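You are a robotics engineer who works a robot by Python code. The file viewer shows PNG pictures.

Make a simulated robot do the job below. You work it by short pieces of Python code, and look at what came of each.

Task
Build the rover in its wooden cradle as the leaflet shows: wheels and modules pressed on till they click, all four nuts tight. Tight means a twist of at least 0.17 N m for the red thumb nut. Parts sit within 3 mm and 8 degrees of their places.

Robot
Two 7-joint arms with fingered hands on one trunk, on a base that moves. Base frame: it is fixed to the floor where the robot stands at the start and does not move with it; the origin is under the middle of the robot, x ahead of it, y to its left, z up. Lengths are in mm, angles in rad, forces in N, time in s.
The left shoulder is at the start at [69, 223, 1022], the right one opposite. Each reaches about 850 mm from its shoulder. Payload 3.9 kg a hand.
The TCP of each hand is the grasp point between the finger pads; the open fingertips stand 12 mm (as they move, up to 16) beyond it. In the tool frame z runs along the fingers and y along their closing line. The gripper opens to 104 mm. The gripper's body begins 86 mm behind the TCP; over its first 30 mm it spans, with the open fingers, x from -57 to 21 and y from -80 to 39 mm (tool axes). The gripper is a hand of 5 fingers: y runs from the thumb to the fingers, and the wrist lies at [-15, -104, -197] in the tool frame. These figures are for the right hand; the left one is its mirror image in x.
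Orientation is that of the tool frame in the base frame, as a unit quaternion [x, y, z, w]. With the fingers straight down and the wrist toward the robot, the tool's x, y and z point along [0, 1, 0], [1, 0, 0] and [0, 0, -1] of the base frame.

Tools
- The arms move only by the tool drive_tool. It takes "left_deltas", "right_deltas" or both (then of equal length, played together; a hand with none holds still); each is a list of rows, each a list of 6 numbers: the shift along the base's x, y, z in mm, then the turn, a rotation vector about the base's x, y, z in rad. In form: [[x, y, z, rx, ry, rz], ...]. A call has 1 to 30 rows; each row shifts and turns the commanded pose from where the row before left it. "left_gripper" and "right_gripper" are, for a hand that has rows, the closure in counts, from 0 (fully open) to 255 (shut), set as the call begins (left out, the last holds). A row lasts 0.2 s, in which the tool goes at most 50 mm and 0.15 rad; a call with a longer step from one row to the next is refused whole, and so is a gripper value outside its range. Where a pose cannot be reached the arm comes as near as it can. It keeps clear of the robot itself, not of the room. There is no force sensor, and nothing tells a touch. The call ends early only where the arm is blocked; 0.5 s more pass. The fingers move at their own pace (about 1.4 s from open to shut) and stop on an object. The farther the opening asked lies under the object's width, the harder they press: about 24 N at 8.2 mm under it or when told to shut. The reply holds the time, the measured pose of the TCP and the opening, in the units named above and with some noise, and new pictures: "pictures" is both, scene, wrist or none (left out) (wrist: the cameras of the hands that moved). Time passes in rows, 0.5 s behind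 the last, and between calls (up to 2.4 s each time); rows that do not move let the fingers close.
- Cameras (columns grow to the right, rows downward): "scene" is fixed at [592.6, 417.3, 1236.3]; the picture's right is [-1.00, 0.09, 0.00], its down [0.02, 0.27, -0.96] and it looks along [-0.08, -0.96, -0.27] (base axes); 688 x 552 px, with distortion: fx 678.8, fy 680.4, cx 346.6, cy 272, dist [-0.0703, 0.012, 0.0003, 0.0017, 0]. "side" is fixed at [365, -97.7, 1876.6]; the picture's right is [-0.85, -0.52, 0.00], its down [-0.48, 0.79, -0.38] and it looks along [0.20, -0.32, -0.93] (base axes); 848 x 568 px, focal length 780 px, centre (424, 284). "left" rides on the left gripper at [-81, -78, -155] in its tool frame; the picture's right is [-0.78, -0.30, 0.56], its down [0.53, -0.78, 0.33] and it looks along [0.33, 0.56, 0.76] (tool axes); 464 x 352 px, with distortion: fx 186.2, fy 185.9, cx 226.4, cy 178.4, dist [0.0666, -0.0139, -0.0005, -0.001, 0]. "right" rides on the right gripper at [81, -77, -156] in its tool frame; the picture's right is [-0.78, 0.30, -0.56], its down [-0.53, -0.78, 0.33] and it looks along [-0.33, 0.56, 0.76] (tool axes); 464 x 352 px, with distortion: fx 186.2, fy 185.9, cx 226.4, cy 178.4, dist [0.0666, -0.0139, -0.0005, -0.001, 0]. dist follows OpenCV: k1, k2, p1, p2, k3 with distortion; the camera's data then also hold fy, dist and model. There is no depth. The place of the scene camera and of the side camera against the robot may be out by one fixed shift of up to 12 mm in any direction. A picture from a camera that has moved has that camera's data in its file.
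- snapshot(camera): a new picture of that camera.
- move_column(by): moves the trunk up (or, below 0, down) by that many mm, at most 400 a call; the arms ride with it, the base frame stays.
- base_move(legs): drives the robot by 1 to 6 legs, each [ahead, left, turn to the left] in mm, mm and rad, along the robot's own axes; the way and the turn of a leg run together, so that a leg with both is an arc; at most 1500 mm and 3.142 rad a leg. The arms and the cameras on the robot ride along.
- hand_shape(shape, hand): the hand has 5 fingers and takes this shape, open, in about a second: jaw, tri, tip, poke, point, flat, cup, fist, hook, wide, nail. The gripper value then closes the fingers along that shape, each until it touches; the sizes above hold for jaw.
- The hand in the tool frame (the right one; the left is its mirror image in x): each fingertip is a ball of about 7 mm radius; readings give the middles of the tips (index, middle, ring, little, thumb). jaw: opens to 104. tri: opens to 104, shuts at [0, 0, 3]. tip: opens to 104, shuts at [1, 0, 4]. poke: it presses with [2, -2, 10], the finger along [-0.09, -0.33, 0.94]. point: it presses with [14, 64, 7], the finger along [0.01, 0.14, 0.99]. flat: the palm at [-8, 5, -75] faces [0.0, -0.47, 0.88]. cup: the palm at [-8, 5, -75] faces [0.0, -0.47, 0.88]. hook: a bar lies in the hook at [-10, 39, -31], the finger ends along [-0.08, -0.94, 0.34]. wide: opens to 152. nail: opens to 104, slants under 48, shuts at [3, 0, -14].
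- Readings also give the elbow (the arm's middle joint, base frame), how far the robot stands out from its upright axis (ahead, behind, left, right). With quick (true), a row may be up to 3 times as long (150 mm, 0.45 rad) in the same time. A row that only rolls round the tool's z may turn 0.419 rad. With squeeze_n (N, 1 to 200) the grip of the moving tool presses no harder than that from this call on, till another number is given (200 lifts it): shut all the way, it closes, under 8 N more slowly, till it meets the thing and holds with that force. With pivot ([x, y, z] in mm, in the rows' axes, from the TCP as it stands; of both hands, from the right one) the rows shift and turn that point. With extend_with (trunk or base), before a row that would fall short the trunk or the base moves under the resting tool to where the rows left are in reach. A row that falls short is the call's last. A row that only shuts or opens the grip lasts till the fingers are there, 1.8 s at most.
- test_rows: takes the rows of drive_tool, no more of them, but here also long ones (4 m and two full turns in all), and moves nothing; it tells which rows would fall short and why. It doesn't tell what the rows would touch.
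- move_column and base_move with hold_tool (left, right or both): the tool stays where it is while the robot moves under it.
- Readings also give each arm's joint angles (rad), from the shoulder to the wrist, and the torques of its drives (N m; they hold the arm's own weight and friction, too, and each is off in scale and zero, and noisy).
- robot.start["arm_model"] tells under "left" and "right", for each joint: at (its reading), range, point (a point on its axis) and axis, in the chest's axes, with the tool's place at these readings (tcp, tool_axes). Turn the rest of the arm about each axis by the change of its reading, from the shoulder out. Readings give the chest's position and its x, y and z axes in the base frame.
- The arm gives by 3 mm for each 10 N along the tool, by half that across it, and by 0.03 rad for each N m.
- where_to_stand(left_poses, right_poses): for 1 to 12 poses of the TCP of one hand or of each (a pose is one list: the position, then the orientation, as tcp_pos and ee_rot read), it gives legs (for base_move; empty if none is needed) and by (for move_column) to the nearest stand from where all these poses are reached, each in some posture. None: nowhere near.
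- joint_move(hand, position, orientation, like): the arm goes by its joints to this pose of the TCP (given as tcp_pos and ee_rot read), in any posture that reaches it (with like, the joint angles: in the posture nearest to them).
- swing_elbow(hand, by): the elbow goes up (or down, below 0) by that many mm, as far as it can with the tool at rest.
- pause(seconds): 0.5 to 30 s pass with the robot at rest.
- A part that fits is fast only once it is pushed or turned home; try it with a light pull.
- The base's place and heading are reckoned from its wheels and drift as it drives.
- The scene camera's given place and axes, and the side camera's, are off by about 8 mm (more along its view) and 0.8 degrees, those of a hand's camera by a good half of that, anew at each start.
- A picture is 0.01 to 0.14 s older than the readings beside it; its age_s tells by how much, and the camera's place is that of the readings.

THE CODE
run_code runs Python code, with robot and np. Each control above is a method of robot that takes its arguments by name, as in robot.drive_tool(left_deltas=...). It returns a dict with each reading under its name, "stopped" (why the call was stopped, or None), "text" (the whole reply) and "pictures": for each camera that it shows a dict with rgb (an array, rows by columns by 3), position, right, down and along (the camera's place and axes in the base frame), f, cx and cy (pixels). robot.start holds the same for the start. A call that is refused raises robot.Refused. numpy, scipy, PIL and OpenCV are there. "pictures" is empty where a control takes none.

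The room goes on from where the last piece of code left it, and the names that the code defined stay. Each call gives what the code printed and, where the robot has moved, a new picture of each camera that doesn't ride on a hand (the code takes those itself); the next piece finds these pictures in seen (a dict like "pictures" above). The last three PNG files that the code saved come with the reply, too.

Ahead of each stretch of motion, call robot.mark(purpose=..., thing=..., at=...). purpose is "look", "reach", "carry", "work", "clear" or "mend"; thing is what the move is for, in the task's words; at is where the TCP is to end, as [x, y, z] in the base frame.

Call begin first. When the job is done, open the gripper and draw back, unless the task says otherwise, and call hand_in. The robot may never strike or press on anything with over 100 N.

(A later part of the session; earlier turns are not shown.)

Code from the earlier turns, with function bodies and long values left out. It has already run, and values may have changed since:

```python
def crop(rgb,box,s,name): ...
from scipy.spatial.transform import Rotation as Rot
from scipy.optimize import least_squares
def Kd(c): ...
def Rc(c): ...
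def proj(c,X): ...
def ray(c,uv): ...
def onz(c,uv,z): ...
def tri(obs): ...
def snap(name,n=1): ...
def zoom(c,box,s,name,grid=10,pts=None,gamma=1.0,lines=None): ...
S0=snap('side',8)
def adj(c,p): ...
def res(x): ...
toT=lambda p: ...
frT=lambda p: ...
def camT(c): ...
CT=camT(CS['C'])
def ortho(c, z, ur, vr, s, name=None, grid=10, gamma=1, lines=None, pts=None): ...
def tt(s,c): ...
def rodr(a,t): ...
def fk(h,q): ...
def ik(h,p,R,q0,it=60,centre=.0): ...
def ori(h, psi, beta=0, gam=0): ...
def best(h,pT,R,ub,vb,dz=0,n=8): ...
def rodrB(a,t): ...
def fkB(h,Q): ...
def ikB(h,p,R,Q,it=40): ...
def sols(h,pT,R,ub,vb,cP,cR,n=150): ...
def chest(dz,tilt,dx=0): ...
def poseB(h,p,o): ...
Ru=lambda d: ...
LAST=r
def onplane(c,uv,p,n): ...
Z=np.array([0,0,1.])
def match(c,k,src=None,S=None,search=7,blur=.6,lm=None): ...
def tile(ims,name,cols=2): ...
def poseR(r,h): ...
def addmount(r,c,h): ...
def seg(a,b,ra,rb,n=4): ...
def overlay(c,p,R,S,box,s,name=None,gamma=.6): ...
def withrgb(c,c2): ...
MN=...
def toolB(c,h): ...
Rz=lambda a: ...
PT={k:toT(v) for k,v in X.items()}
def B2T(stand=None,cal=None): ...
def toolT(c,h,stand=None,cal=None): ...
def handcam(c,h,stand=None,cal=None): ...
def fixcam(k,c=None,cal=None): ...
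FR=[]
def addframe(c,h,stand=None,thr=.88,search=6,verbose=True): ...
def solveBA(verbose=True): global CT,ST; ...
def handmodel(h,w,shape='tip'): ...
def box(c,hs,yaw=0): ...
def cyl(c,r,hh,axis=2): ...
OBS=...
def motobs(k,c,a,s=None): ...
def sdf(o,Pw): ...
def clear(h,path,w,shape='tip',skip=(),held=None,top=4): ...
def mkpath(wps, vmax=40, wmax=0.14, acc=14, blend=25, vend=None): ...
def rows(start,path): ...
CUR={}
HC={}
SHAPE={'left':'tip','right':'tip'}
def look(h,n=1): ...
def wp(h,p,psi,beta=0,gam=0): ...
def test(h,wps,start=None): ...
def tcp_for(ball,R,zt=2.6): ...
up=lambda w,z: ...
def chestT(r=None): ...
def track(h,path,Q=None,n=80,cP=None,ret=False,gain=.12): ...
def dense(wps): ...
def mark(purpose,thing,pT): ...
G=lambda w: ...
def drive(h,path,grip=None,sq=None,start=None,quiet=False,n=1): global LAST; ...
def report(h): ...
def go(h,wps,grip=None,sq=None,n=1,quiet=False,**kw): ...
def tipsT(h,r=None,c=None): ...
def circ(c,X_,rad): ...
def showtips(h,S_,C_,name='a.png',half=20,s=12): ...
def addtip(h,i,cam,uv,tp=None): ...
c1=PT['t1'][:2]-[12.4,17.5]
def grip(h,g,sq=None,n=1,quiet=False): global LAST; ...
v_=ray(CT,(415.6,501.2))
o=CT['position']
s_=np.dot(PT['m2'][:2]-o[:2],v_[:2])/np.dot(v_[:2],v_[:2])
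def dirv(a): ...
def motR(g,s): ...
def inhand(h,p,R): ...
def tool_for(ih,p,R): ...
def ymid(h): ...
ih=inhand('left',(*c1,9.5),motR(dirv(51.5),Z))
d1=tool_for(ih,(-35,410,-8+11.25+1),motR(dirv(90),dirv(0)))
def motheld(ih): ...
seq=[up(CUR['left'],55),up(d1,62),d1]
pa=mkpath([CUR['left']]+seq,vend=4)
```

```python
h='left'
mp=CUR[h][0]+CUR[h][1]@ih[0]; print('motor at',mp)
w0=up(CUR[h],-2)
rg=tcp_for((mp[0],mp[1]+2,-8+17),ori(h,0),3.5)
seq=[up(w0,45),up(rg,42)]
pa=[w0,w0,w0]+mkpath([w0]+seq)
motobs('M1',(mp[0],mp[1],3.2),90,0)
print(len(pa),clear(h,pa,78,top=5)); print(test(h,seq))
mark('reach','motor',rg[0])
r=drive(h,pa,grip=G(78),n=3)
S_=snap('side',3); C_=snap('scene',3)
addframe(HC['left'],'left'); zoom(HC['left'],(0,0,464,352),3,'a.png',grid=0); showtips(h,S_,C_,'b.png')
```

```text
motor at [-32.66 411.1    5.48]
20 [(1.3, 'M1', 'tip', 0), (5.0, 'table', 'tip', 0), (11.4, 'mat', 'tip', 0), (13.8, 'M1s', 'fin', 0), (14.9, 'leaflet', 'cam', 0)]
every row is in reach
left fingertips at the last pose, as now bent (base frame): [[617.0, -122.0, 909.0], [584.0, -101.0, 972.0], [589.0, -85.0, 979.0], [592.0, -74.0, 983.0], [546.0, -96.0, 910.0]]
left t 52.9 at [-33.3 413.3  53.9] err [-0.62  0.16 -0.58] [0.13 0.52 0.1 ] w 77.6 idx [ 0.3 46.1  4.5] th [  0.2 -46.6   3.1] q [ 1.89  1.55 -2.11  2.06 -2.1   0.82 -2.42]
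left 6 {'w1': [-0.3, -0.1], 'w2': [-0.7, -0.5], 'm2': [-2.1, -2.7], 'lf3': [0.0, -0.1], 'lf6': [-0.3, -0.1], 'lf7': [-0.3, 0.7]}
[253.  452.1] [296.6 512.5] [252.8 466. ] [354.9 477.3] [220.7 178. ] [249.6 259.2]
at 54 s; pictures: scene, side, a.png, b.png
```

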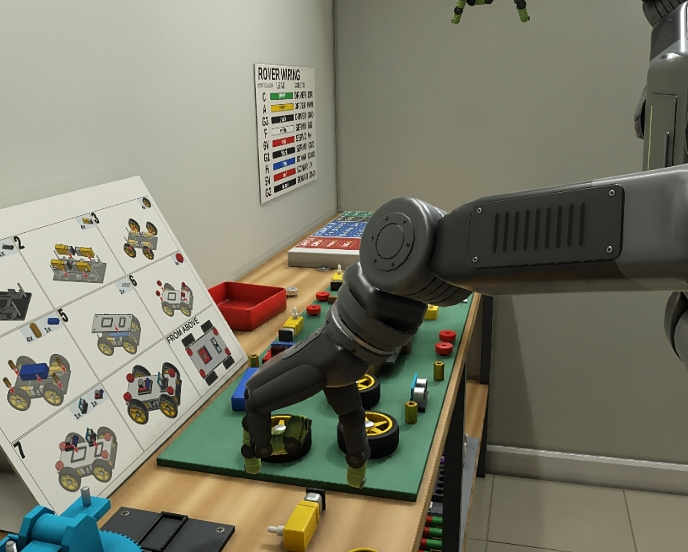

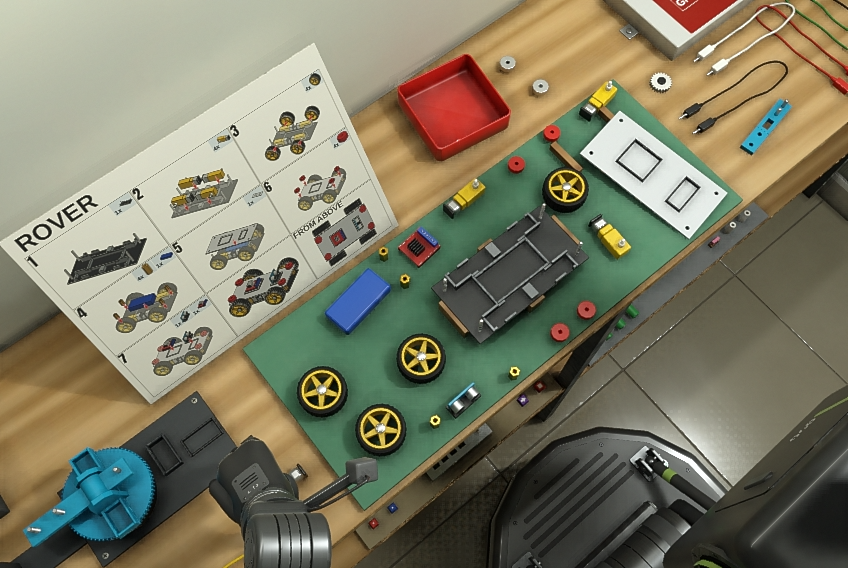

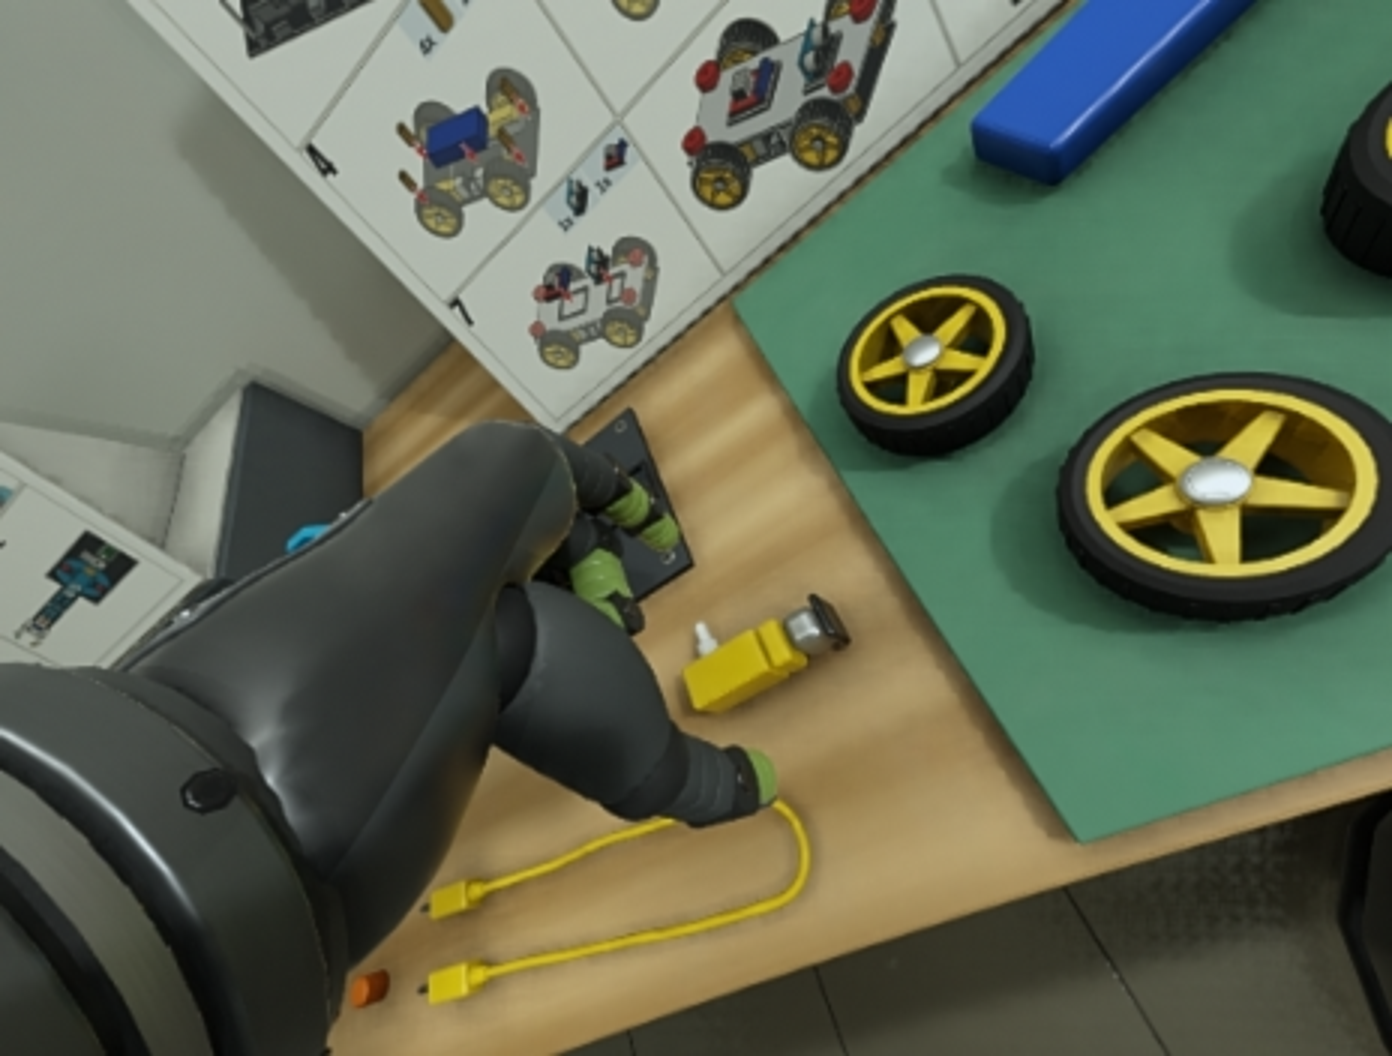

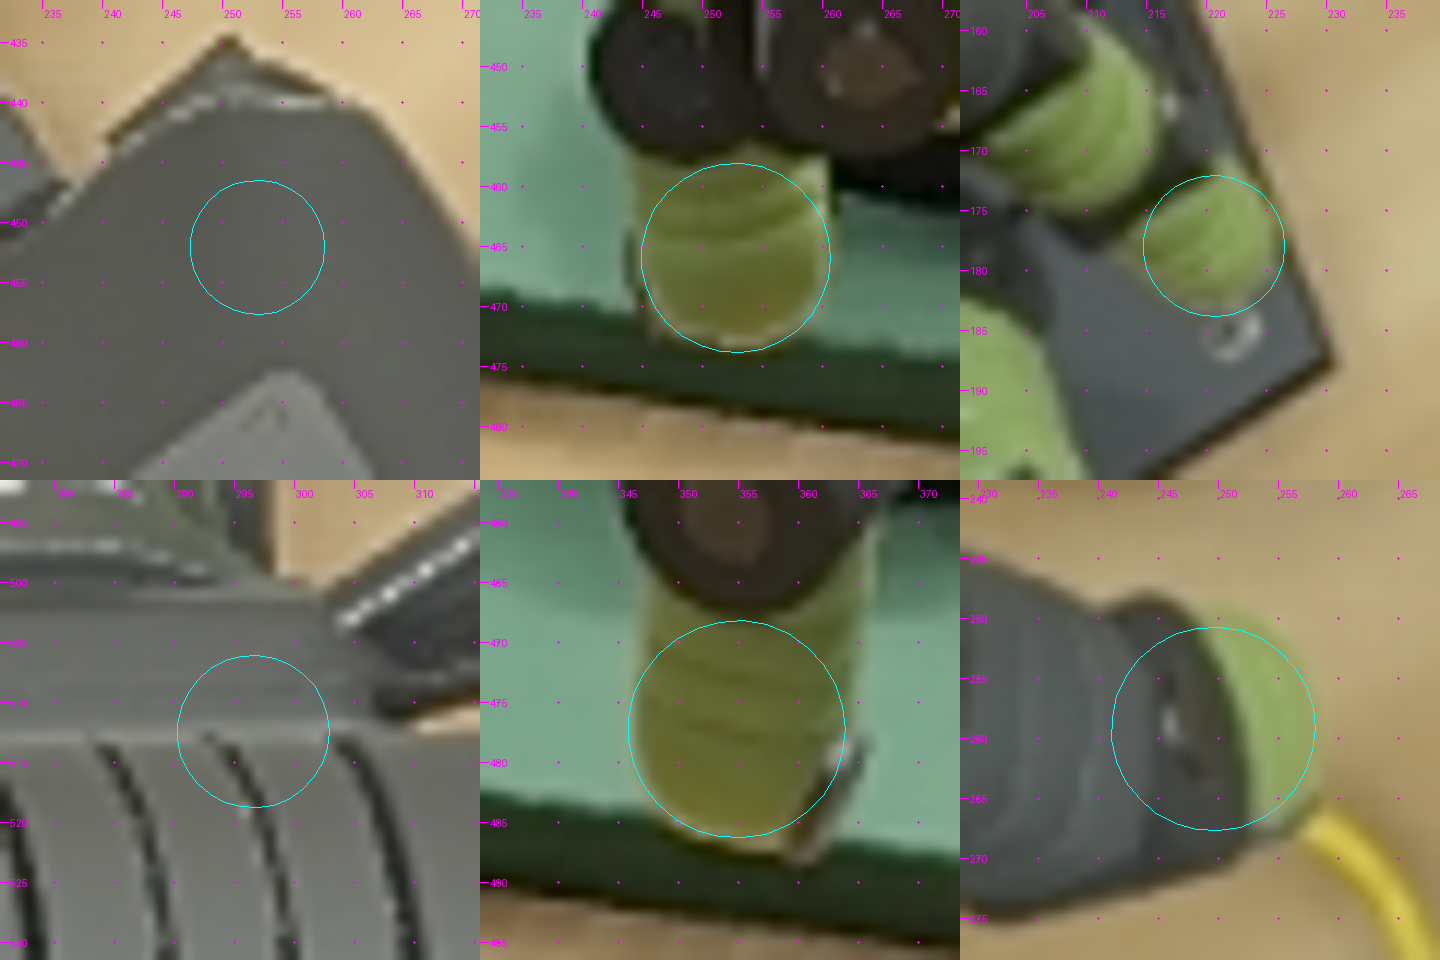

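```python
FR[-1][3].pop('m2',None)
addtip(h,0,'C',(252.5,465.5)); addtip(h,4,'C',(355.0,478.0))
from scipy.ndimage import map_coordinates
def boxedges(lo,hi):
    lo,hi=np.array(lo,float),np.array(hi,float); E=[]
    for ax in range(3):
        a,b=[i for i in range(3) if i!=ax]
        for sa in (0,1):
            for sb in (0,1):
                p=np.zeros(3); p[a]=(lo,hi)[sa][a]; p[b]=(lo,hi)[sb][b]; q=p.copy(); p[ax]=lo[ax]; q[ax]=hi[ax]
                E.append((p,q,np.eye(3)[a]*(2*sa-1),np.eye(3)[b]*(2*sb-1)))
    return E
def samples(model,c,p,R,sil=True,step=2.):
    # model: list of ('b',lo,hi) / ('c',centre,axis,r,z0,z1); returns local points, tangents
    e=R.T@(c['position']-p); pts=[];tan=[];grp=[]
    for gi,m in enumerate(model):
        if m[0]=='b':
            for a,b,n1,n2 in boxedges(m[1],m[2]):
                v=e-(a+b)/2; f1,f2=v@n1>0,v@n2>0
                if (f1!=f2) or (f1 and not sil):
                    L=np.linalg.norm(b-a); n=max(int(L/step),2)
                    for t in np.linspace(.1,.9,n): pts.append(a+(b-a)*t); tan.append((b-a)/L); grp.append(gi)
        else:
            _,c0,ax,r,z0,z1=m[:6]; c0=np.array(c0,float); ax=np.array(ax,float); v=e-c0; w=v-(v@ax)*ax; dw=np.linalg.norm(w); w/=dw; s=np.cross(ax,w); k=min(r/dw,1); 
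            if z1>z0 and k<1:
                for sg in (1,-1):
                    for t in np.linspace(.15,.85,max(int((z1-z0)/step),2)): pts.append(c0+ax*(z0+(z1-z0)*t)+r*(k*w+sg*np.sqrt(1-k*k)*s)); tan.append(ax); grp.append(gi)
            for zz,nn in ((z1,1),(z0,-1)):
                if z1==z0 and nn==-1: continue
                fv=nn*(v@ax-zz)>0
                for t in np.linspace(0,2*np.pi,max(int(6.28*r/step),10),endpoint=False):
                    d=np.cos(t)*w+np.sin(t)*s; sv=np.cos(t)>k
                    if z1==z0 or (fv!=sv) or (fv and not sil): pts.append(c0+ax*zz+r*d); tan.append(np.cross(ax,d)); grp.append(gi)
    pts=np.array(pts); tan=np.array(tan); grp=np.array(grp); keep=np.ones(len(pts),bool)
    d=e-pts; d/=np.linalg.norm(d,axis=1)[:,None]
    for t in np.arange(1,70,1.5):
        Pq=pts+d*t
        for gi,m in enumerate(model):
            if m[0]=='b': ins=((Pq>np.array(m[1])+.1)&(Pq<np.array(m[2])-.1)).all(1)
            else:
                dd=Pq-m[1]; z=dd@np.array(m[2],float); ins=(z>m[4])&(z<m[5])&(np.linalg.norm(dd-np.outer(z,m[2]),axis=1)<m[3]-.1)
            keep&=~(ins&(grp!=gi))
    return pts[keep],tan[keep]
def hidden(c,Pw,occ):
    if occ is None: return np.zeros(len(Pw),bool)
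    o=c['position']; d=Pw-o; L=np.linalg.norm(d,axis=1); d/=L[:,None]; q=occ[:,:3]-o; t=d@q.T; dist=np.sqrt(np.maximum((q*q).sum(1)[None]-t*t,0))
    return ((dist<occ[:,3][None]+1)&(t<L[:,None]+2)).any(1)
def handocc(h):
    ft=np.array(LAST[h+'_fingertips']); S,_=handmodel(h,ft[0,1]-ft[4,1]-14,SHAPE[h]); S[:,1]+=(ft[0,1]+ft[4,1])/2*(S[:,2]>-25); S=S[_!='cam']; S=S[np.linalg.norm(S[:,:3]-MN[h][0],axis=1)>S[:,3]+5]
    return np.c_[CUR[h][0]+S[:,:3]@CUR[h][1].T,S[:,3]]
def fit(model,cams,p,R,dof=(0,1,5),occ=None,rng_=(4,2.5,1.5,1.2),prior=None,sil=True,name='a.png',half=None,draw=True,wts=None,minc=6):
    p=np.array(p,float); R=R.copy(); p0,R0_=p.copy(),R.copy(); dof=list(dof)
    for sr in rng_:
        D=[]
        for ci,c in enumerate(cams):
            pts,tan=samples(model,c,p,R,sil); Pw=p+pts@R.T; k=~hidden(c,Pw,occ); pts,tan,Pw=pts[k],tan[k],Pw[k]
            if not len(pts): D.append(None); continue
            uv=proj(c,Pw); t=proj(c,Pw+.1*tan@R.T)-uv; t/=np.linalg.norm(t,axis=1)[:,None]+1e-9; n=np.c_[-t[:,1],t[:,0]]
            s=np.arange(-sr-.5,sr+.51,.25); im=np.sqrt(c['rgb']/255.)*255 if c.get('lin') else c['rgb'].astype(float); I=0
            for o_ in (-.7,0,.7):
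                Q=uv[:,None]+n[:,None]*s[None,:,None]+t[:,None]*o_
                I=I+np.stack([map_coordinates(im[:,:,j],[Q[...,1],Q[...,0]],order=1,mode='nearest') for j in range(3)],2)/3
            g=np.linalg.norm(I[:,4:]-I[:,:-4],axis=2); sm=s[2:-2]; j=(g*np.exp(-.5*(sm/(1.3*sr))**2)).argmax(1); gm=g[np.arange(len(g)),j]
            wv=np.maximum(g-.6*gm[:,None],0)*(np.abs(sm[None]-sm[j][:,None])<1.3); off=(wv*sm).sum(1)/(wv.sum(1)+1e-9)
            k=(gm>minc)&(j>0)&(j<len(sm)-1); D.append((pts[k],uv[k]+n[k]*off[k,None],n[k],np.minimum(gm[k]/30,1)*(wts[ci] if wts else 1)))
        def upd(x):
            f=np.zeros(6); f[dof]=x; return p+f[:3],Rot.from_rotvec(f[3:]/50).as_matrix()@R
        def res(x):
            pp,RR=upd(x); r=[((proj(c,pp+d[0]@RR.T)-d[1])*d[2]).sum(1)*d[3]/.4 for c,d in zip(cams,D) if d is not None and len(d[0])]
            e=np.r_[pp-p0,np.degrees(Rot.from_matrix(RR@R0_.T).as_rotvec())]; return np.concatenate(r+[e/np.array(prior if prior is not None else [5,5,5,10,10,10])*2])
        s_=least_squares(res,np.zeros(len(dof)),loss='cauchy'); p,R=upd(s_.x)
    print('fit',p.round(2),'shift',(p-p0).round(2),'rot',np.degrees(Rot.from_matrix(R@R0_.T).as_rotvec()).round(2),'n',[0 if d is None else len(d[0]) for d in D],'med',np.median(np.abs(s_.fun)).round(2))
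    if draw: show(model,cams,p,R,name,half,occ)
    return p,R
def show(model,cams,p,R,name='a.png',half=None,occ=None,size=700,gamma=.7,extra=None):
    ims=[]
    for c in cams:
        pts,tan=samples(model,c,p,R,False,1.5); Pw=p+pts@R.T; uv=proj(c,Pw); m=(uv.max(0)+uv.min(0))/2; hf=int(half or (uv.max(0)-uv.min(0)).max()/2+10); k=~hidden(c,Pw,occ)
        L=[np.r_[proj(c,a-.3*R@t),proj(c,a+.3*R@t)] for a,t in zip(Pw[k],tan[k])]
        if extra is not None: L+=[proj(c,e) for e in extra]
        x0,y0=int(m[0]-hf),int(m[1]-hf); ims.append(zoom(c,(x0,y0,x0+2*hf,y0+2*hf),size/(2*hf),None,grid=10,gamma=gamma,lines=L))
    tile(ims,name,cols=2 if len(ims)!=1 else 1)
MOTOR=[('b',(-4.7,-11.1,-9.3),(32.3,11.1,9.3)),('b',(-14.5,-10.2,-9),(-5.3,10.2,9)),('b',(-32.3,-11.1,-9.3),(-29.8,11.1,9.3)),('c',(21.3,0,0),(0,0,1),4.1,9.3,18.5),('c',(21.3,0,0),(0,0,1),2.7,18.5,28.5)]
mp,mR=fit(MOTOR,[handcam(HC[h],h),fixcam('C',C_)],(mp[0],mp[1],3.0),motR(dirv(90),dirv(0)),dof=(0,1,2,5),occ=handocc(h))
```

```text
fit [-32.3  412.37   1.61] shift [ 0.37  1.27 -1.39] rot [ 0.    0.   -0.87] n [137, 122] med 0.74
at 54 s; pictures: a.png
```

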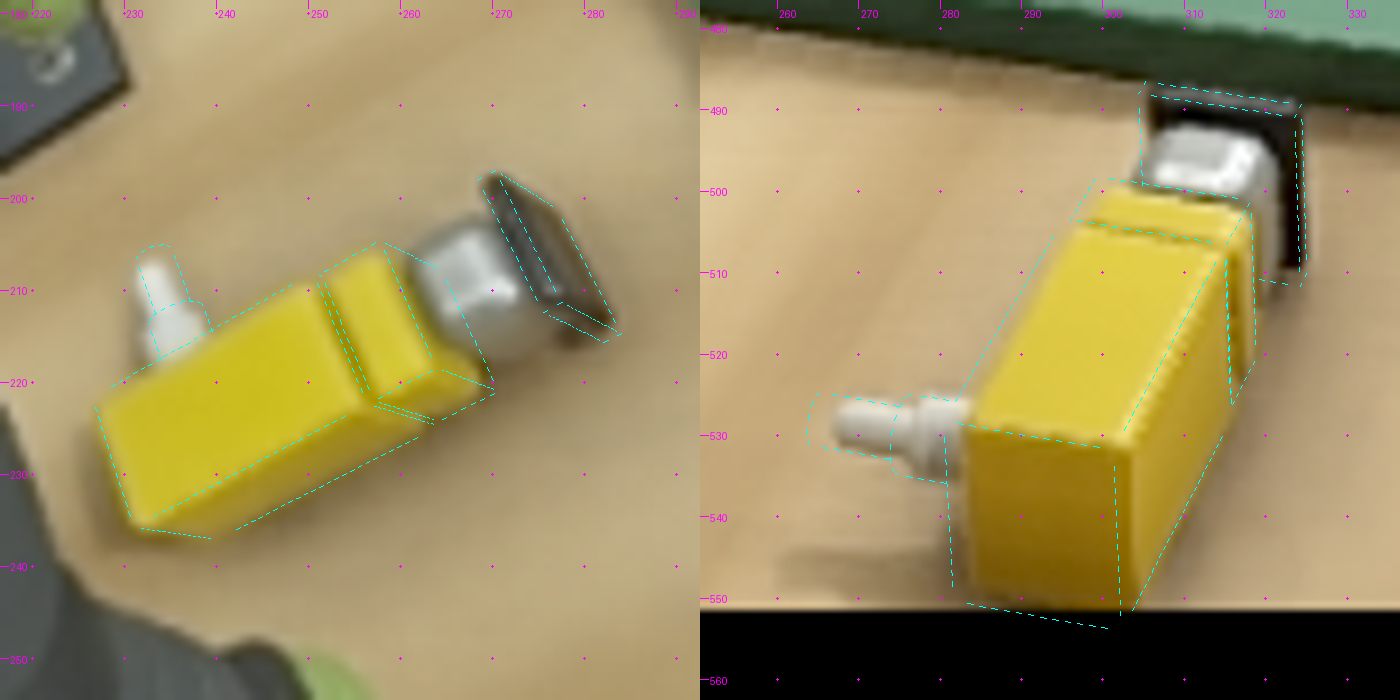

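```python
cams=[handcam(HC[h],h),fixcam('C',C_)]
mp,mR=fit(MOTOR,cams,(-33.3,412,2.8),motR(dirv(92.5),dirv(2.5)),dof=(0,1,2,5),occ=handocc(h),rng_=(2.5,2,1.5,1.2,1.2),sil=False)
print(np.degrees(np.arctan2(mR[1,0],mR[0,0])))
```

```text
fit [-32.72 412.36   1.82] shift [ 0.58  0.36 -0.98] rot [ 0.    0.   -1.25] n [194, 192] med 0.83
91.24664771695032
at 54 s; pictures: a.png
```

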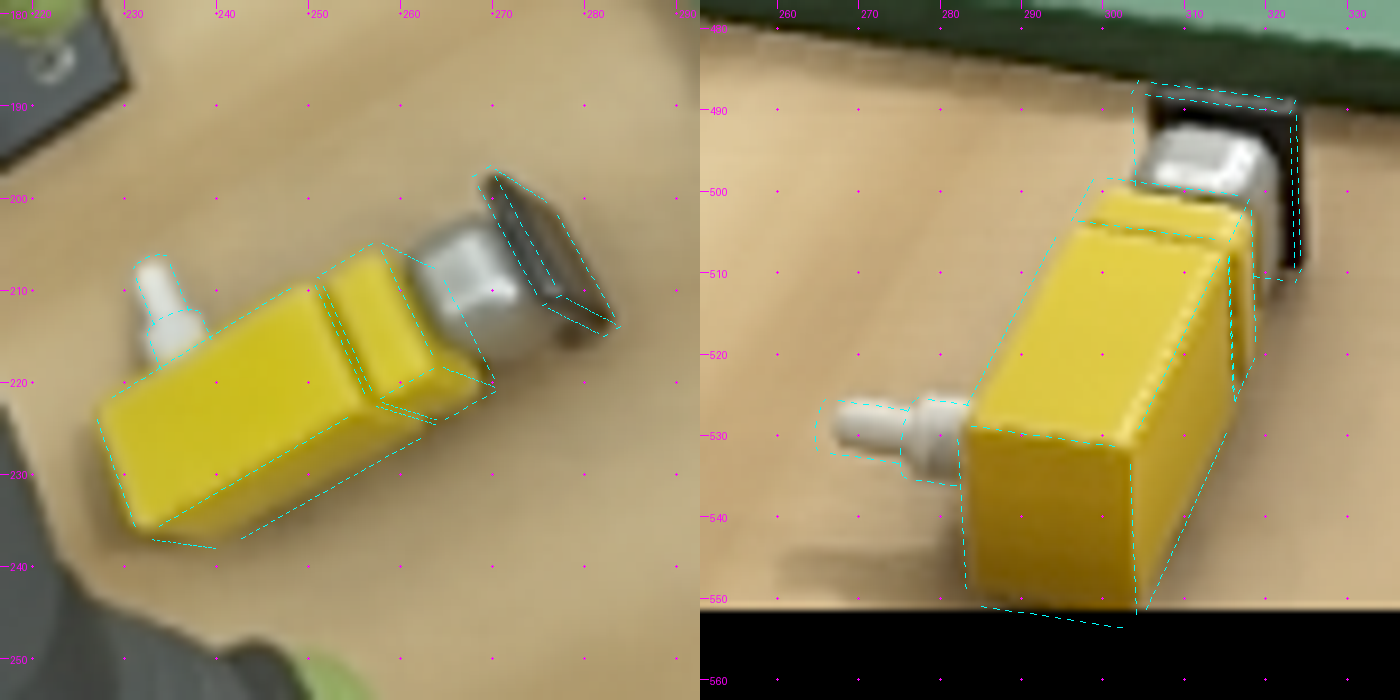

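```python
rg=tcp_for((-33.2,412.3,2.1+6.3),ori(h,0.8),3.7)
pa=mkpath([CUR[h],rg],acc=10); print(len(pa))
r=drive(h,pa,grip=G(34))
r=grip(h,255,sq=20,n=3)
C_=snap('scene',3); cams=[handcam(HC[h],h),fixcam('C',C_)]
show(MOTOR,cams,np.array([-33.2,412.3,2.1]),motR(dirv(90.8),dirv(.8)),occ=None)
```

```text
4
left t 57.4 at [-34.5 412.9  12.4] err [-1.35  0.64  0.34] [-0.34 -0.21 -0.19] w 31.9 idx [-1.1 19.5  2.7] th [  0.4 -21.    2.3] q [ 1.79  1.52 -2.16  2.03 -2.25  0.69 -2.29]
left t 59.4 at [-34.4 413.4  12. ] err [-1.16  1.06 -0.15] [-0.32 -0.21 -0.19] w 14.3 idx [-2.  14.6  4.2] th [ -0.4 -12.1   2.2] q [ 1.79  1.52 -2.16  2.02 -2.25  0.69 -2.29]
at 60 s; pictures: scene, side, a.png
```

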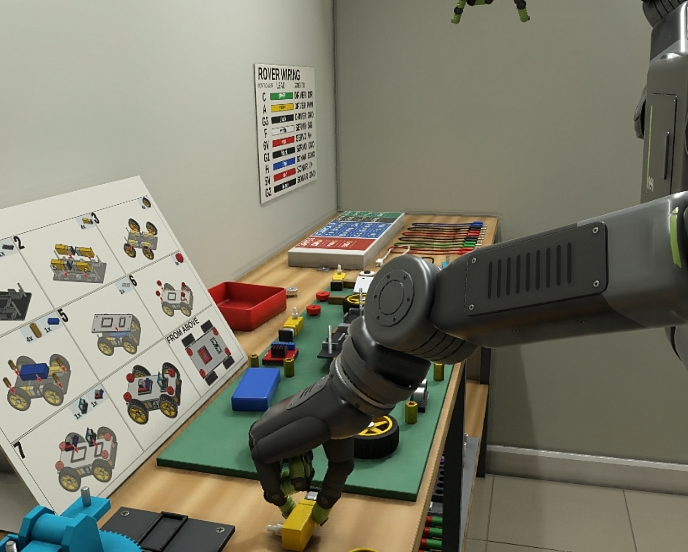

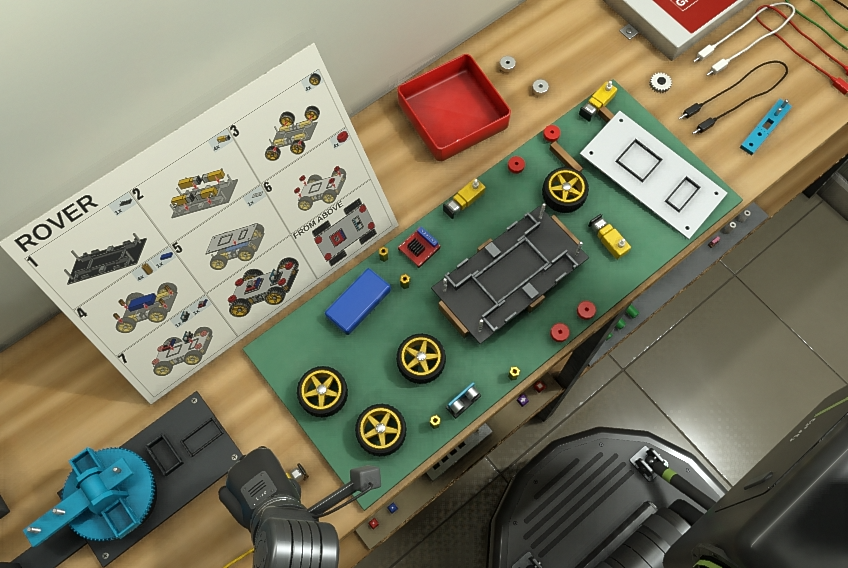

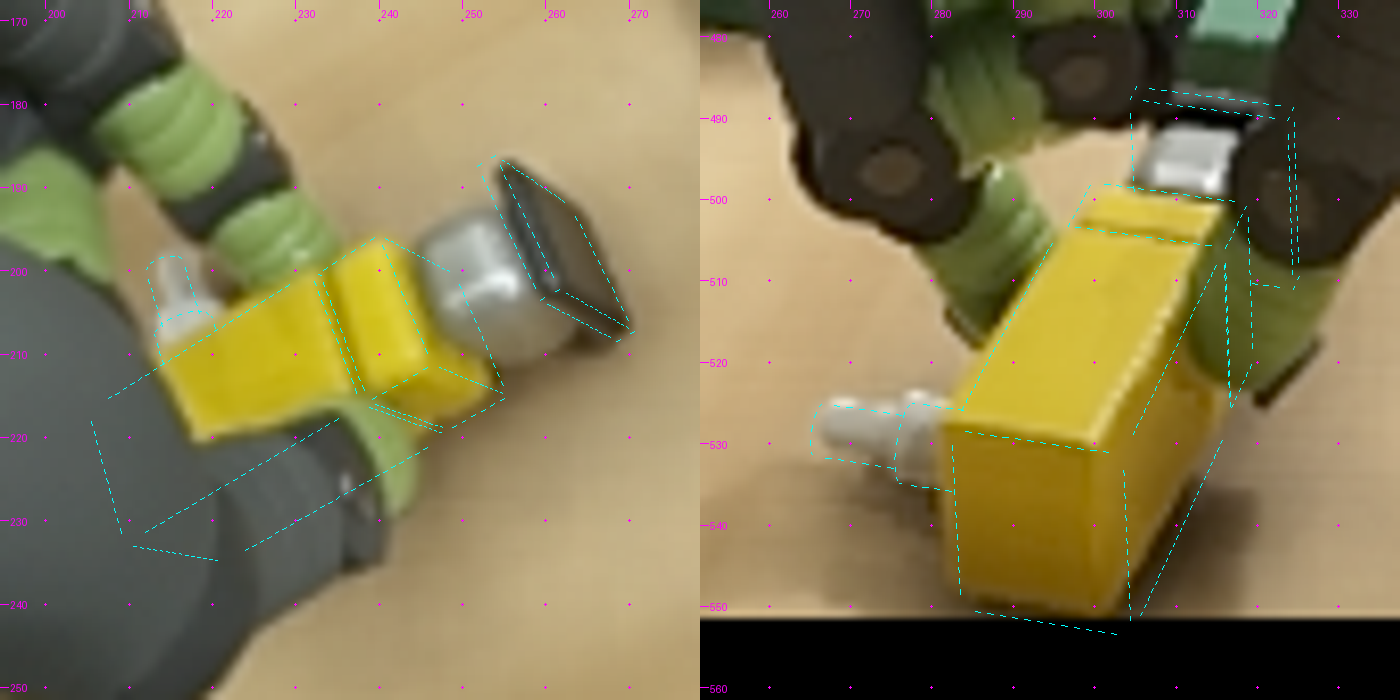

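```python
def handmodel(h,w,shape='tip'):
    y=w/2+7; S=[]; tag=[]
    def add(L,t): S.extend(L); tag.extend([t]*len(L))
    dip=.64*y+16; pip=.42*y+22; dz=-15+max(0,40-y)*.12
    if shape=='tip':
        add(seg((0,y,3.3),(2,dip,dz),7,7.8,4),'tip'); add(seg((2,dip,dz),(6,pip,-38),8.2,9,4),'fin'); add(seg((6,pip,-38),(11,24,-86),9.5,11,4),'fin')
        for x,yy,z,y2,z2 in ((-9,36,-32,3,-31),(-26,30,-39,0,-42),(-41,24,-52,0,-54)):
            add(seg((x,yy,z),(x,26,-86),9,11,4),'curl'); add(seg((x,yy,z),(x+1,y2,z2),9,8,4),'curl'); add(seg((x+1,-5,z2-17),(x+1,-5,z2-17),7.5,7.5,1),'curl')
    else:
        for x,z0,x1,e in ((6,3,11,0),(-11,4,-9,10),(-28,0,-28,5),(-43,-17,-46,-2)):
            add(seg((x,y,z0),(x,dip+e,z0-3+dz),7,8,4),'tip'); add(seg((x,dip+e,z0-3+dz),(x,pip+e*1.5,z0*.6-43),8.2,9,3),'fin'); add(seg((x,pip+e*1.5,z0*.6-43),(x1,26,-86),9.5,11,3),'fin')
    add(seg((0,-y,2.5),(0,-.64*y-15.5,dz-7),7.6,9,4),'tip'); add(seg((0,-.64*y-15.5,dz-7),(2,-.4*y-19,-55),9.5,12,4),'fin'); add(seg((2,-.4*y-19,-55),(3,-34,-88),13,17,3),'fin')
    for x in (-39,-18,3): add(seg((x,17,-96),(x*.7-5,-45,-125),18,24,4),'palm')
    add(seg((-15,-58,-136),(-15,-104,-197),34,52,4),'wrist')
    add([np.r_[84,-83,-164,22]],'cam'); add(seg((70,-76,-160),(15,-72,-156),8,8,4),'cam')
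    S=np.array(S)
    if h=='left': S[:,0]*=-1
    return S,np.array(tag)
MOTOR=[('b',(-4.7,-11,-9.1),(32.2,11,9.1)),('b',(-13.8,-10,-8.8),(-5.3,10,8.8)),('b',(-32.2,-11,-9.1),(-29.8,11,9.1)),('c',(21.3,0,0),(0,0,1),4.1,9.1,17.5),('c',(21.3,0,0),(0,0,1),2.7,17.5,27.5)]
mp,mR=fit(MOTOR,cams,(-32.3,412.3,2.6),motR(dirv(88),dirv(-2)),dof=range(6),occ=handocc(h),rng_=(2.5,2,1.5,1.2,1.2),sil=False,name='b.png')
ih=inhand(h,mp,mR); print(ih[0])
for k in ('M1','M1s'): OBS.pop(k)
hov=tool_for(ih,(39.1,40,36.3+17),motR(dirv(90),dirv(0)))
seq=[(CUR[h][0]+[0,-10,85],CUR[h][1]),(hov[0]+[0,0,35],hov[1]),hov]
pa=mkpath([CUR[h]]+seq); print(len(pa),clear(h,pa[2:],14,held=motheld(ih),top=6)); print(test(h,seq))
mark('carry','motor',hov[0]-[0,0,17])
r=drive(h,pa,n=3); S_=snap('side',3); C_=snap('scene',3)
zoom(HC[h],(150,60,464,320),4.5,'a.png',grid=0); addframe(HC[h],h); showtips(h,S_,C_,'c.png')
```

```text
fit [-31.95 411.33   2.14] shift [ 0.35 -0.97 -0.46] rot [0.31 0.32 0.69] n [160, 129] med 0.76
[-2.    2.36  9.84]
15 [(5.8, 'hwA', 'held', 12), (9.3, 'chassis', 'held', 12), (12.4, 'studA', 'held', 11), (14.8, 'cradleA', 'held', 12), (16.6, 'cradleB', 'held', 12), (36.0, 'drv', 'held', 12)]
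every row is in reach
left fingertips at the last pose, as now bent (base frame): [[540.0, -491.0, 919.0], [526.0, -475.0, 981.0], [529.0, -458.0, 987.0], [531.0, -447.0, 992.0], [515.0, -482.0, 919.0]]
left t 66.5 at [38.7 40.6 63.7] err [ 2.16 -1.43  0.62] [ 0.29 -0.02 -0.05] w 13.9 idx [-2.  14.6  4.2] th [ -1.9 -11.6   3.5] q [ 1.69  0.41 -1.87  1.9  -2.26  1.31 -1.44]
left 10 {'w4': [1.0, 0.5], 'n1': [0.9, 0.8], 'n2': [0.6, 0.1], 'ch2': [1.3, -0.9], 'bl0': [1.2, -0.6], 'bl1': [0.8, -1.1], 'lf1': [-1.0, -2.1], 'lf2': [0.0, -2.1], 'lf5': [-0.1, -1.3], 'lf10': [0.5, -1.6]}
[464.8 250.4] [477.9 263.9] [327.5 315.9] [345.7 316.7] [230.5 199.7] [238.3 221.9]
at 68 s; pictures: scene, side, b.png, a.png, c.png
```

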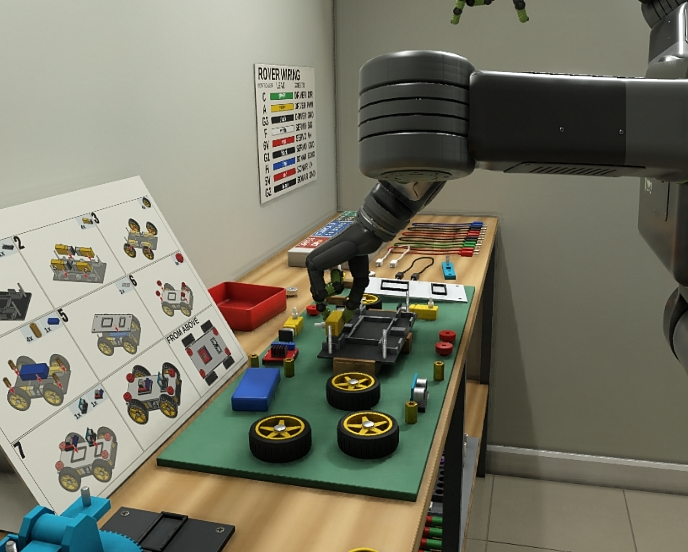

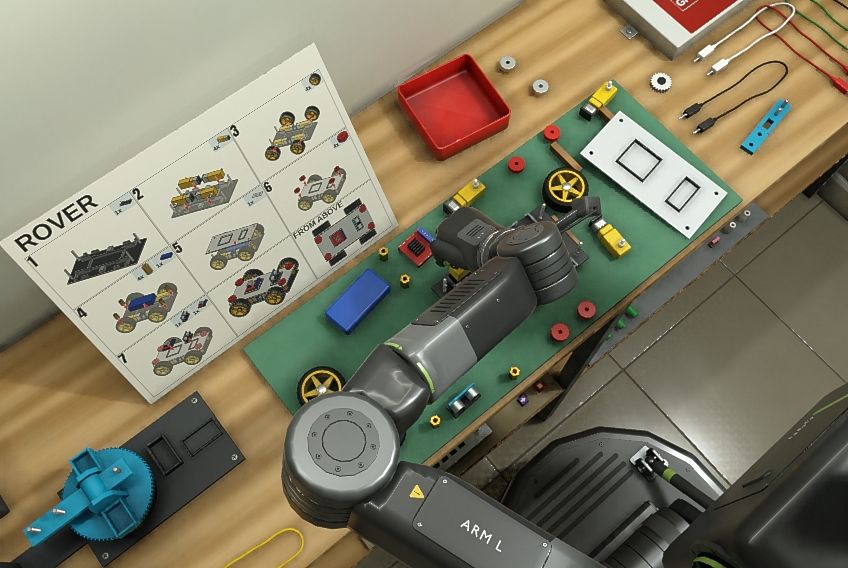

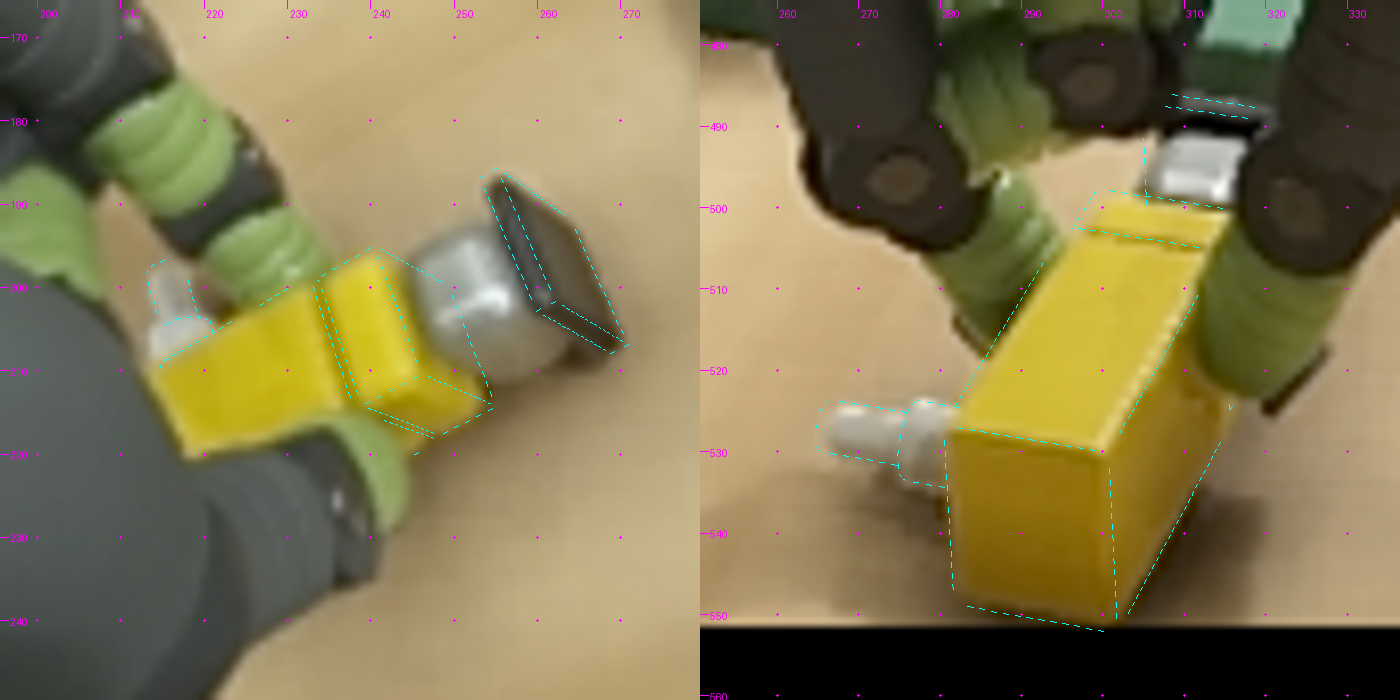

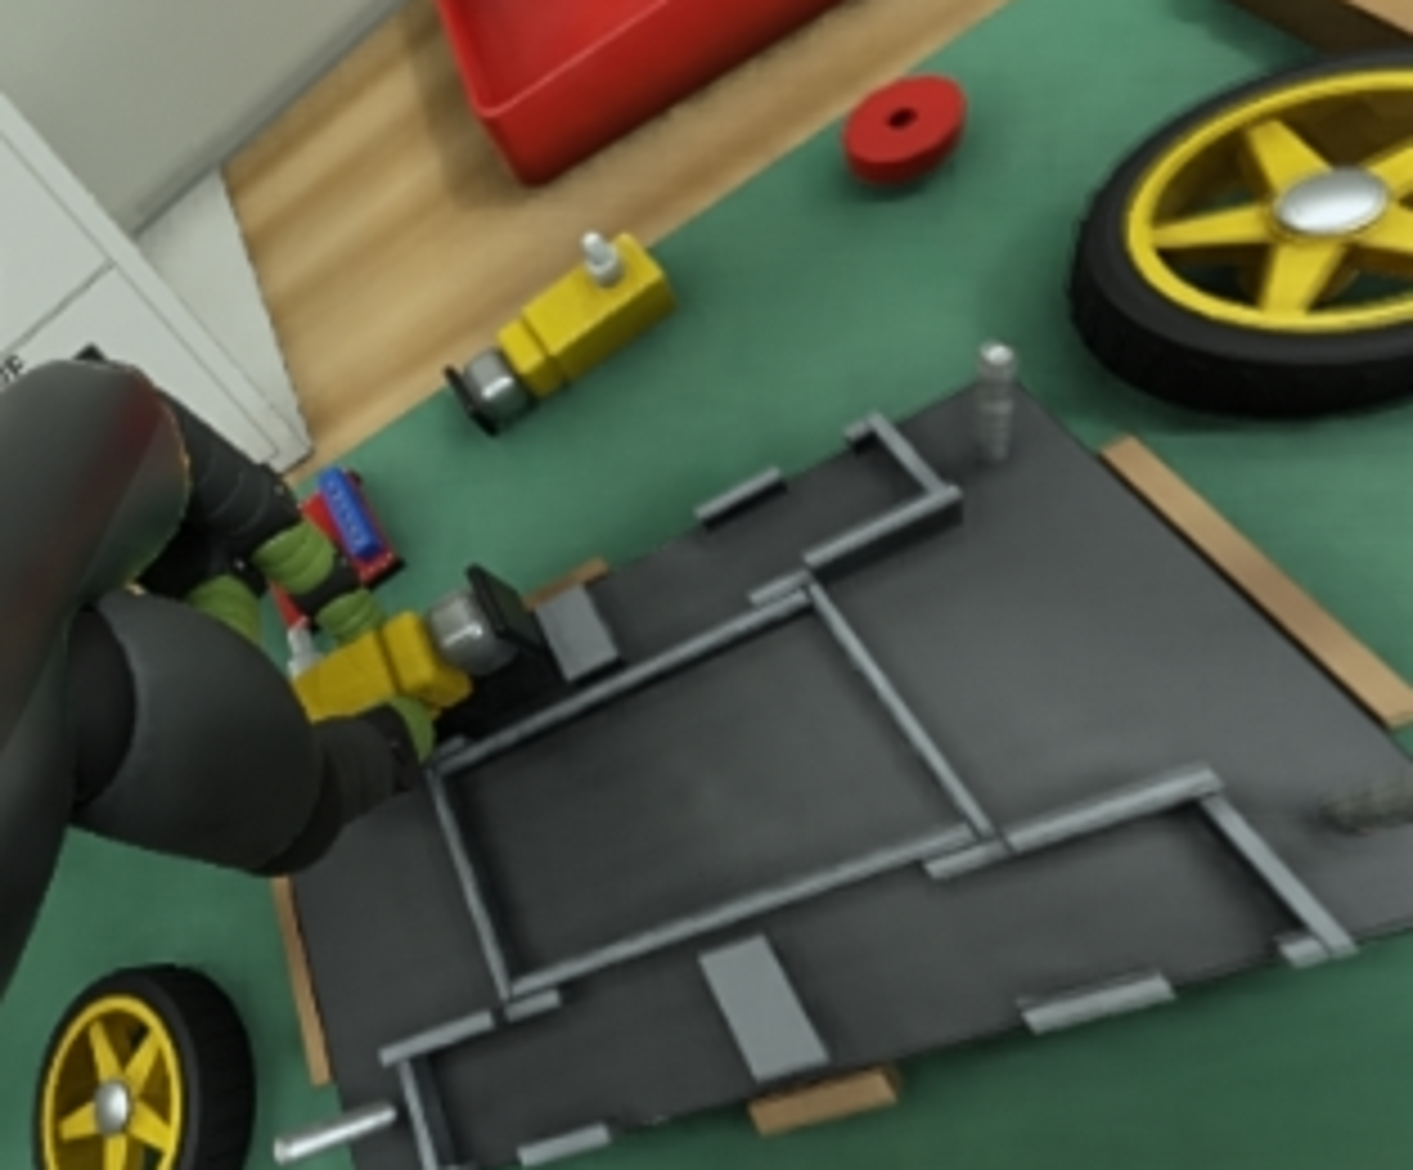

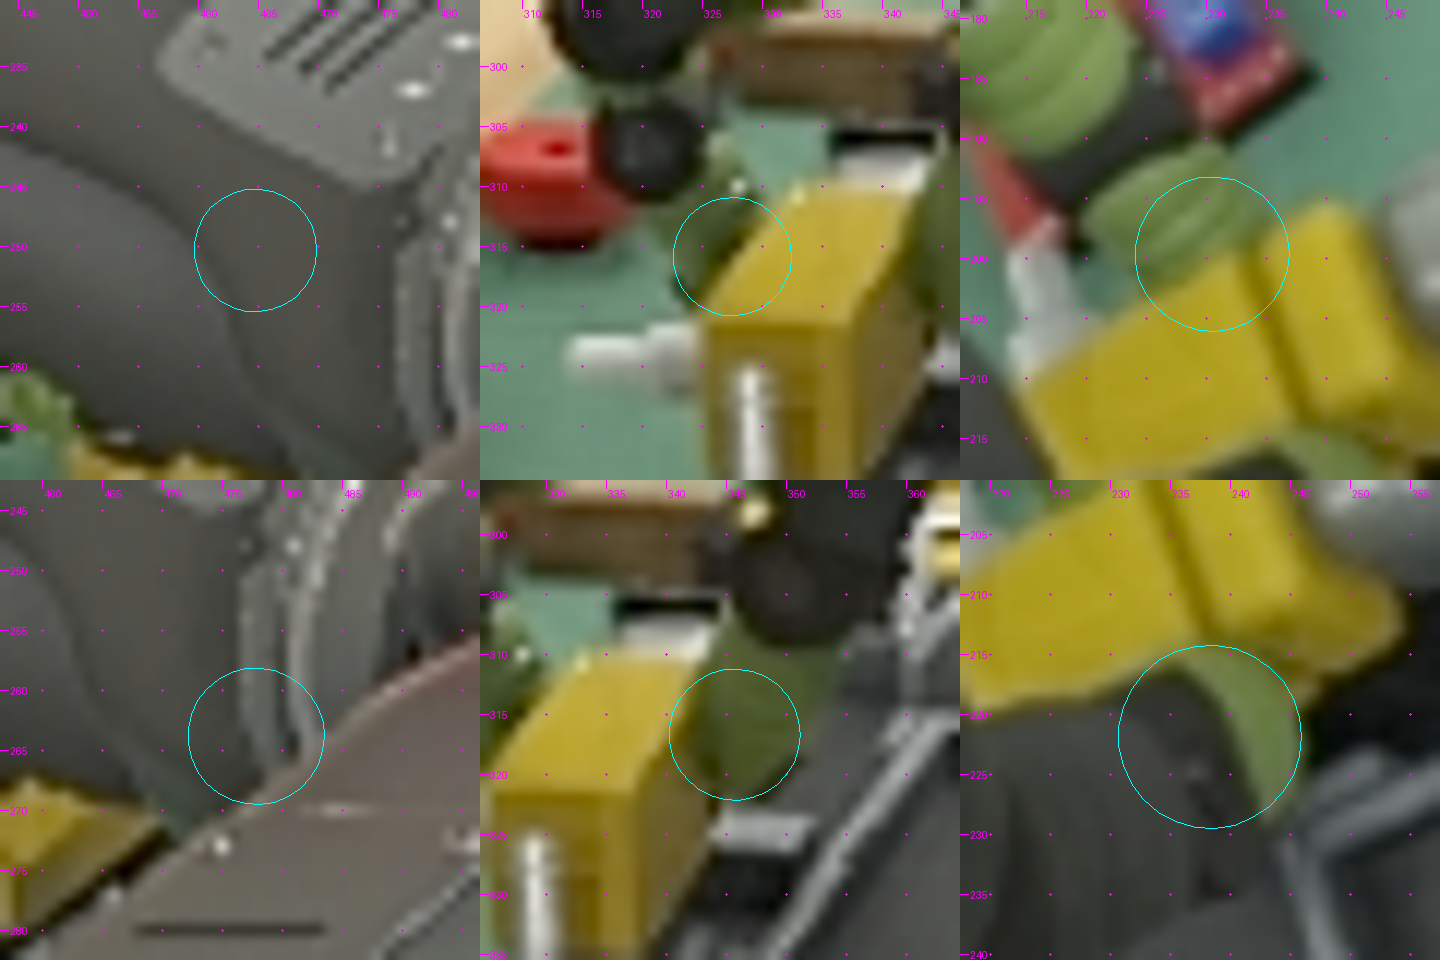

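```python
solveBA()
for h_,c,s_,o in FR:
    cc=handcam(c,h_,s_); print(h_,{k:(uv-proj(cc,PT[k])[0]).round(1).tolist() for k,uv in o.items() if np.linalg.norm(uv-proj(cc,PT[k])[0])>.5})
look(h,3); HCH=HC[h]
ortho(handcam(HC[h],h),33.3,(-62,62),(-105,105),7.5,'a.png',grid=10)
ortho(fixcam('S',S0),33.3,(-62,62),(-105,105),7.5,'b.png',grid=10)
```

```text
S rms 0.12
C rms 0.21
left st0 7 mean [ 0.28 -0.08] rms 0.23
left st0 13 mean [-0.12  0.01] rms 0.12
right st0 21 mean [-0.24 -0.2 ] rms 0.31
right st0 21 mean [0.12 0.18] rms 0.24
left st1 15 mean [-0.1   0.08] rms 0.17
right st1 11 mean [0.2  0.09] rms 0.25
left st1 9 mean [0.14 0.17] rms 0.21
left st1 5 mean [-0.16 -0.33] rms 0.3
left st1 5 mean [ 0.16 -0.1 ] rms 0.26
left st1 10 mean [0.   0.16] rms 0.36
tip right C [ 0.02 -0.05]
tip right C [ 0.6  -0.72]
tip left C [ 0.27 -0.32]
tip left C [-0.06  0.73]
tip left C [0.36 0.04]
tip left C [-0.03 -0.19]
tip right S [-1.05  0.09]
tip right S [0.04 0.03]
tip left S [-0.04  0.08]
tip left C [-0.18  0.23]
tip left C [0.62 0.14]
tip left C [ 0.02 -1.19]
inhand left [0.15 0.87]
inhand left [-0.58 -0.71]
inhand right [0.06 1.2 ]
inhand right [ 0.02 -0.4 ]
inhand left [-0.59 -0.58]
S [ 5.7253 -0.6143 -4.6889 -0.0012  0.0043 -0.0003]
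C [ 0.4837 -4.2797 -2.989  -0.0012 -0.0012  0.0001]
left [ 3.7649  2.5903 -2.9915  0.0129 -0.0017 -0.0006  0.0253  0.098   0.7259]
right [ 2.1746 -7.3151 -3.7606 -0.0047 -0.0007 -0.0039 -1.5961 -0.4052  0.0653]
z [-5.589]
st0 [ 5.4765 -1.5179 -0.001 ]
st1 [ 7.0937 -2.2436 -0.0019]
{'sAt': [36.9, 88.0, 64.2], 'sDt': [-36.9, -88.1, 64.1], 'm1': [151.0, 350.1, -0.1], 'm3': [-121.8, -349.4, 0.1], 'w1': [30.6, 300.9, 25.5], 'w4': [49.4, -151.1, 25.6]}
left {}
left {}
right {'w1': [0.3, 0.8], 'w2': [0.4, 0.8], 'w3': [0.3, 0.6], 'dh1': [0.6, -0.2], 'dh3': [0.6, 0.1]}
right {'dh4': [-0.5, -0.5], 'm3': [-0.6, -0.4], 'bl0': [-0.1, -0.6], 'bl1': [-0.1, -0.6]}
left {'dh4': [0.6, -0.3]}
right {'dh4': [-0.4, -0.3], 'gear': [-0.4, -0.2]}
left {'lf4': [-0.3, -0.4]}
left {'lf7': [0.2, 0.5], 'lf8': [0.2, 0.7]}
left {}
left {'lf7': [-0.4, 0.6]}
left {'lf1': [-0.1, -1.1], 'lf2': [0.0, -0.7]}
at 70 s; pictures: a.png, b.png
```

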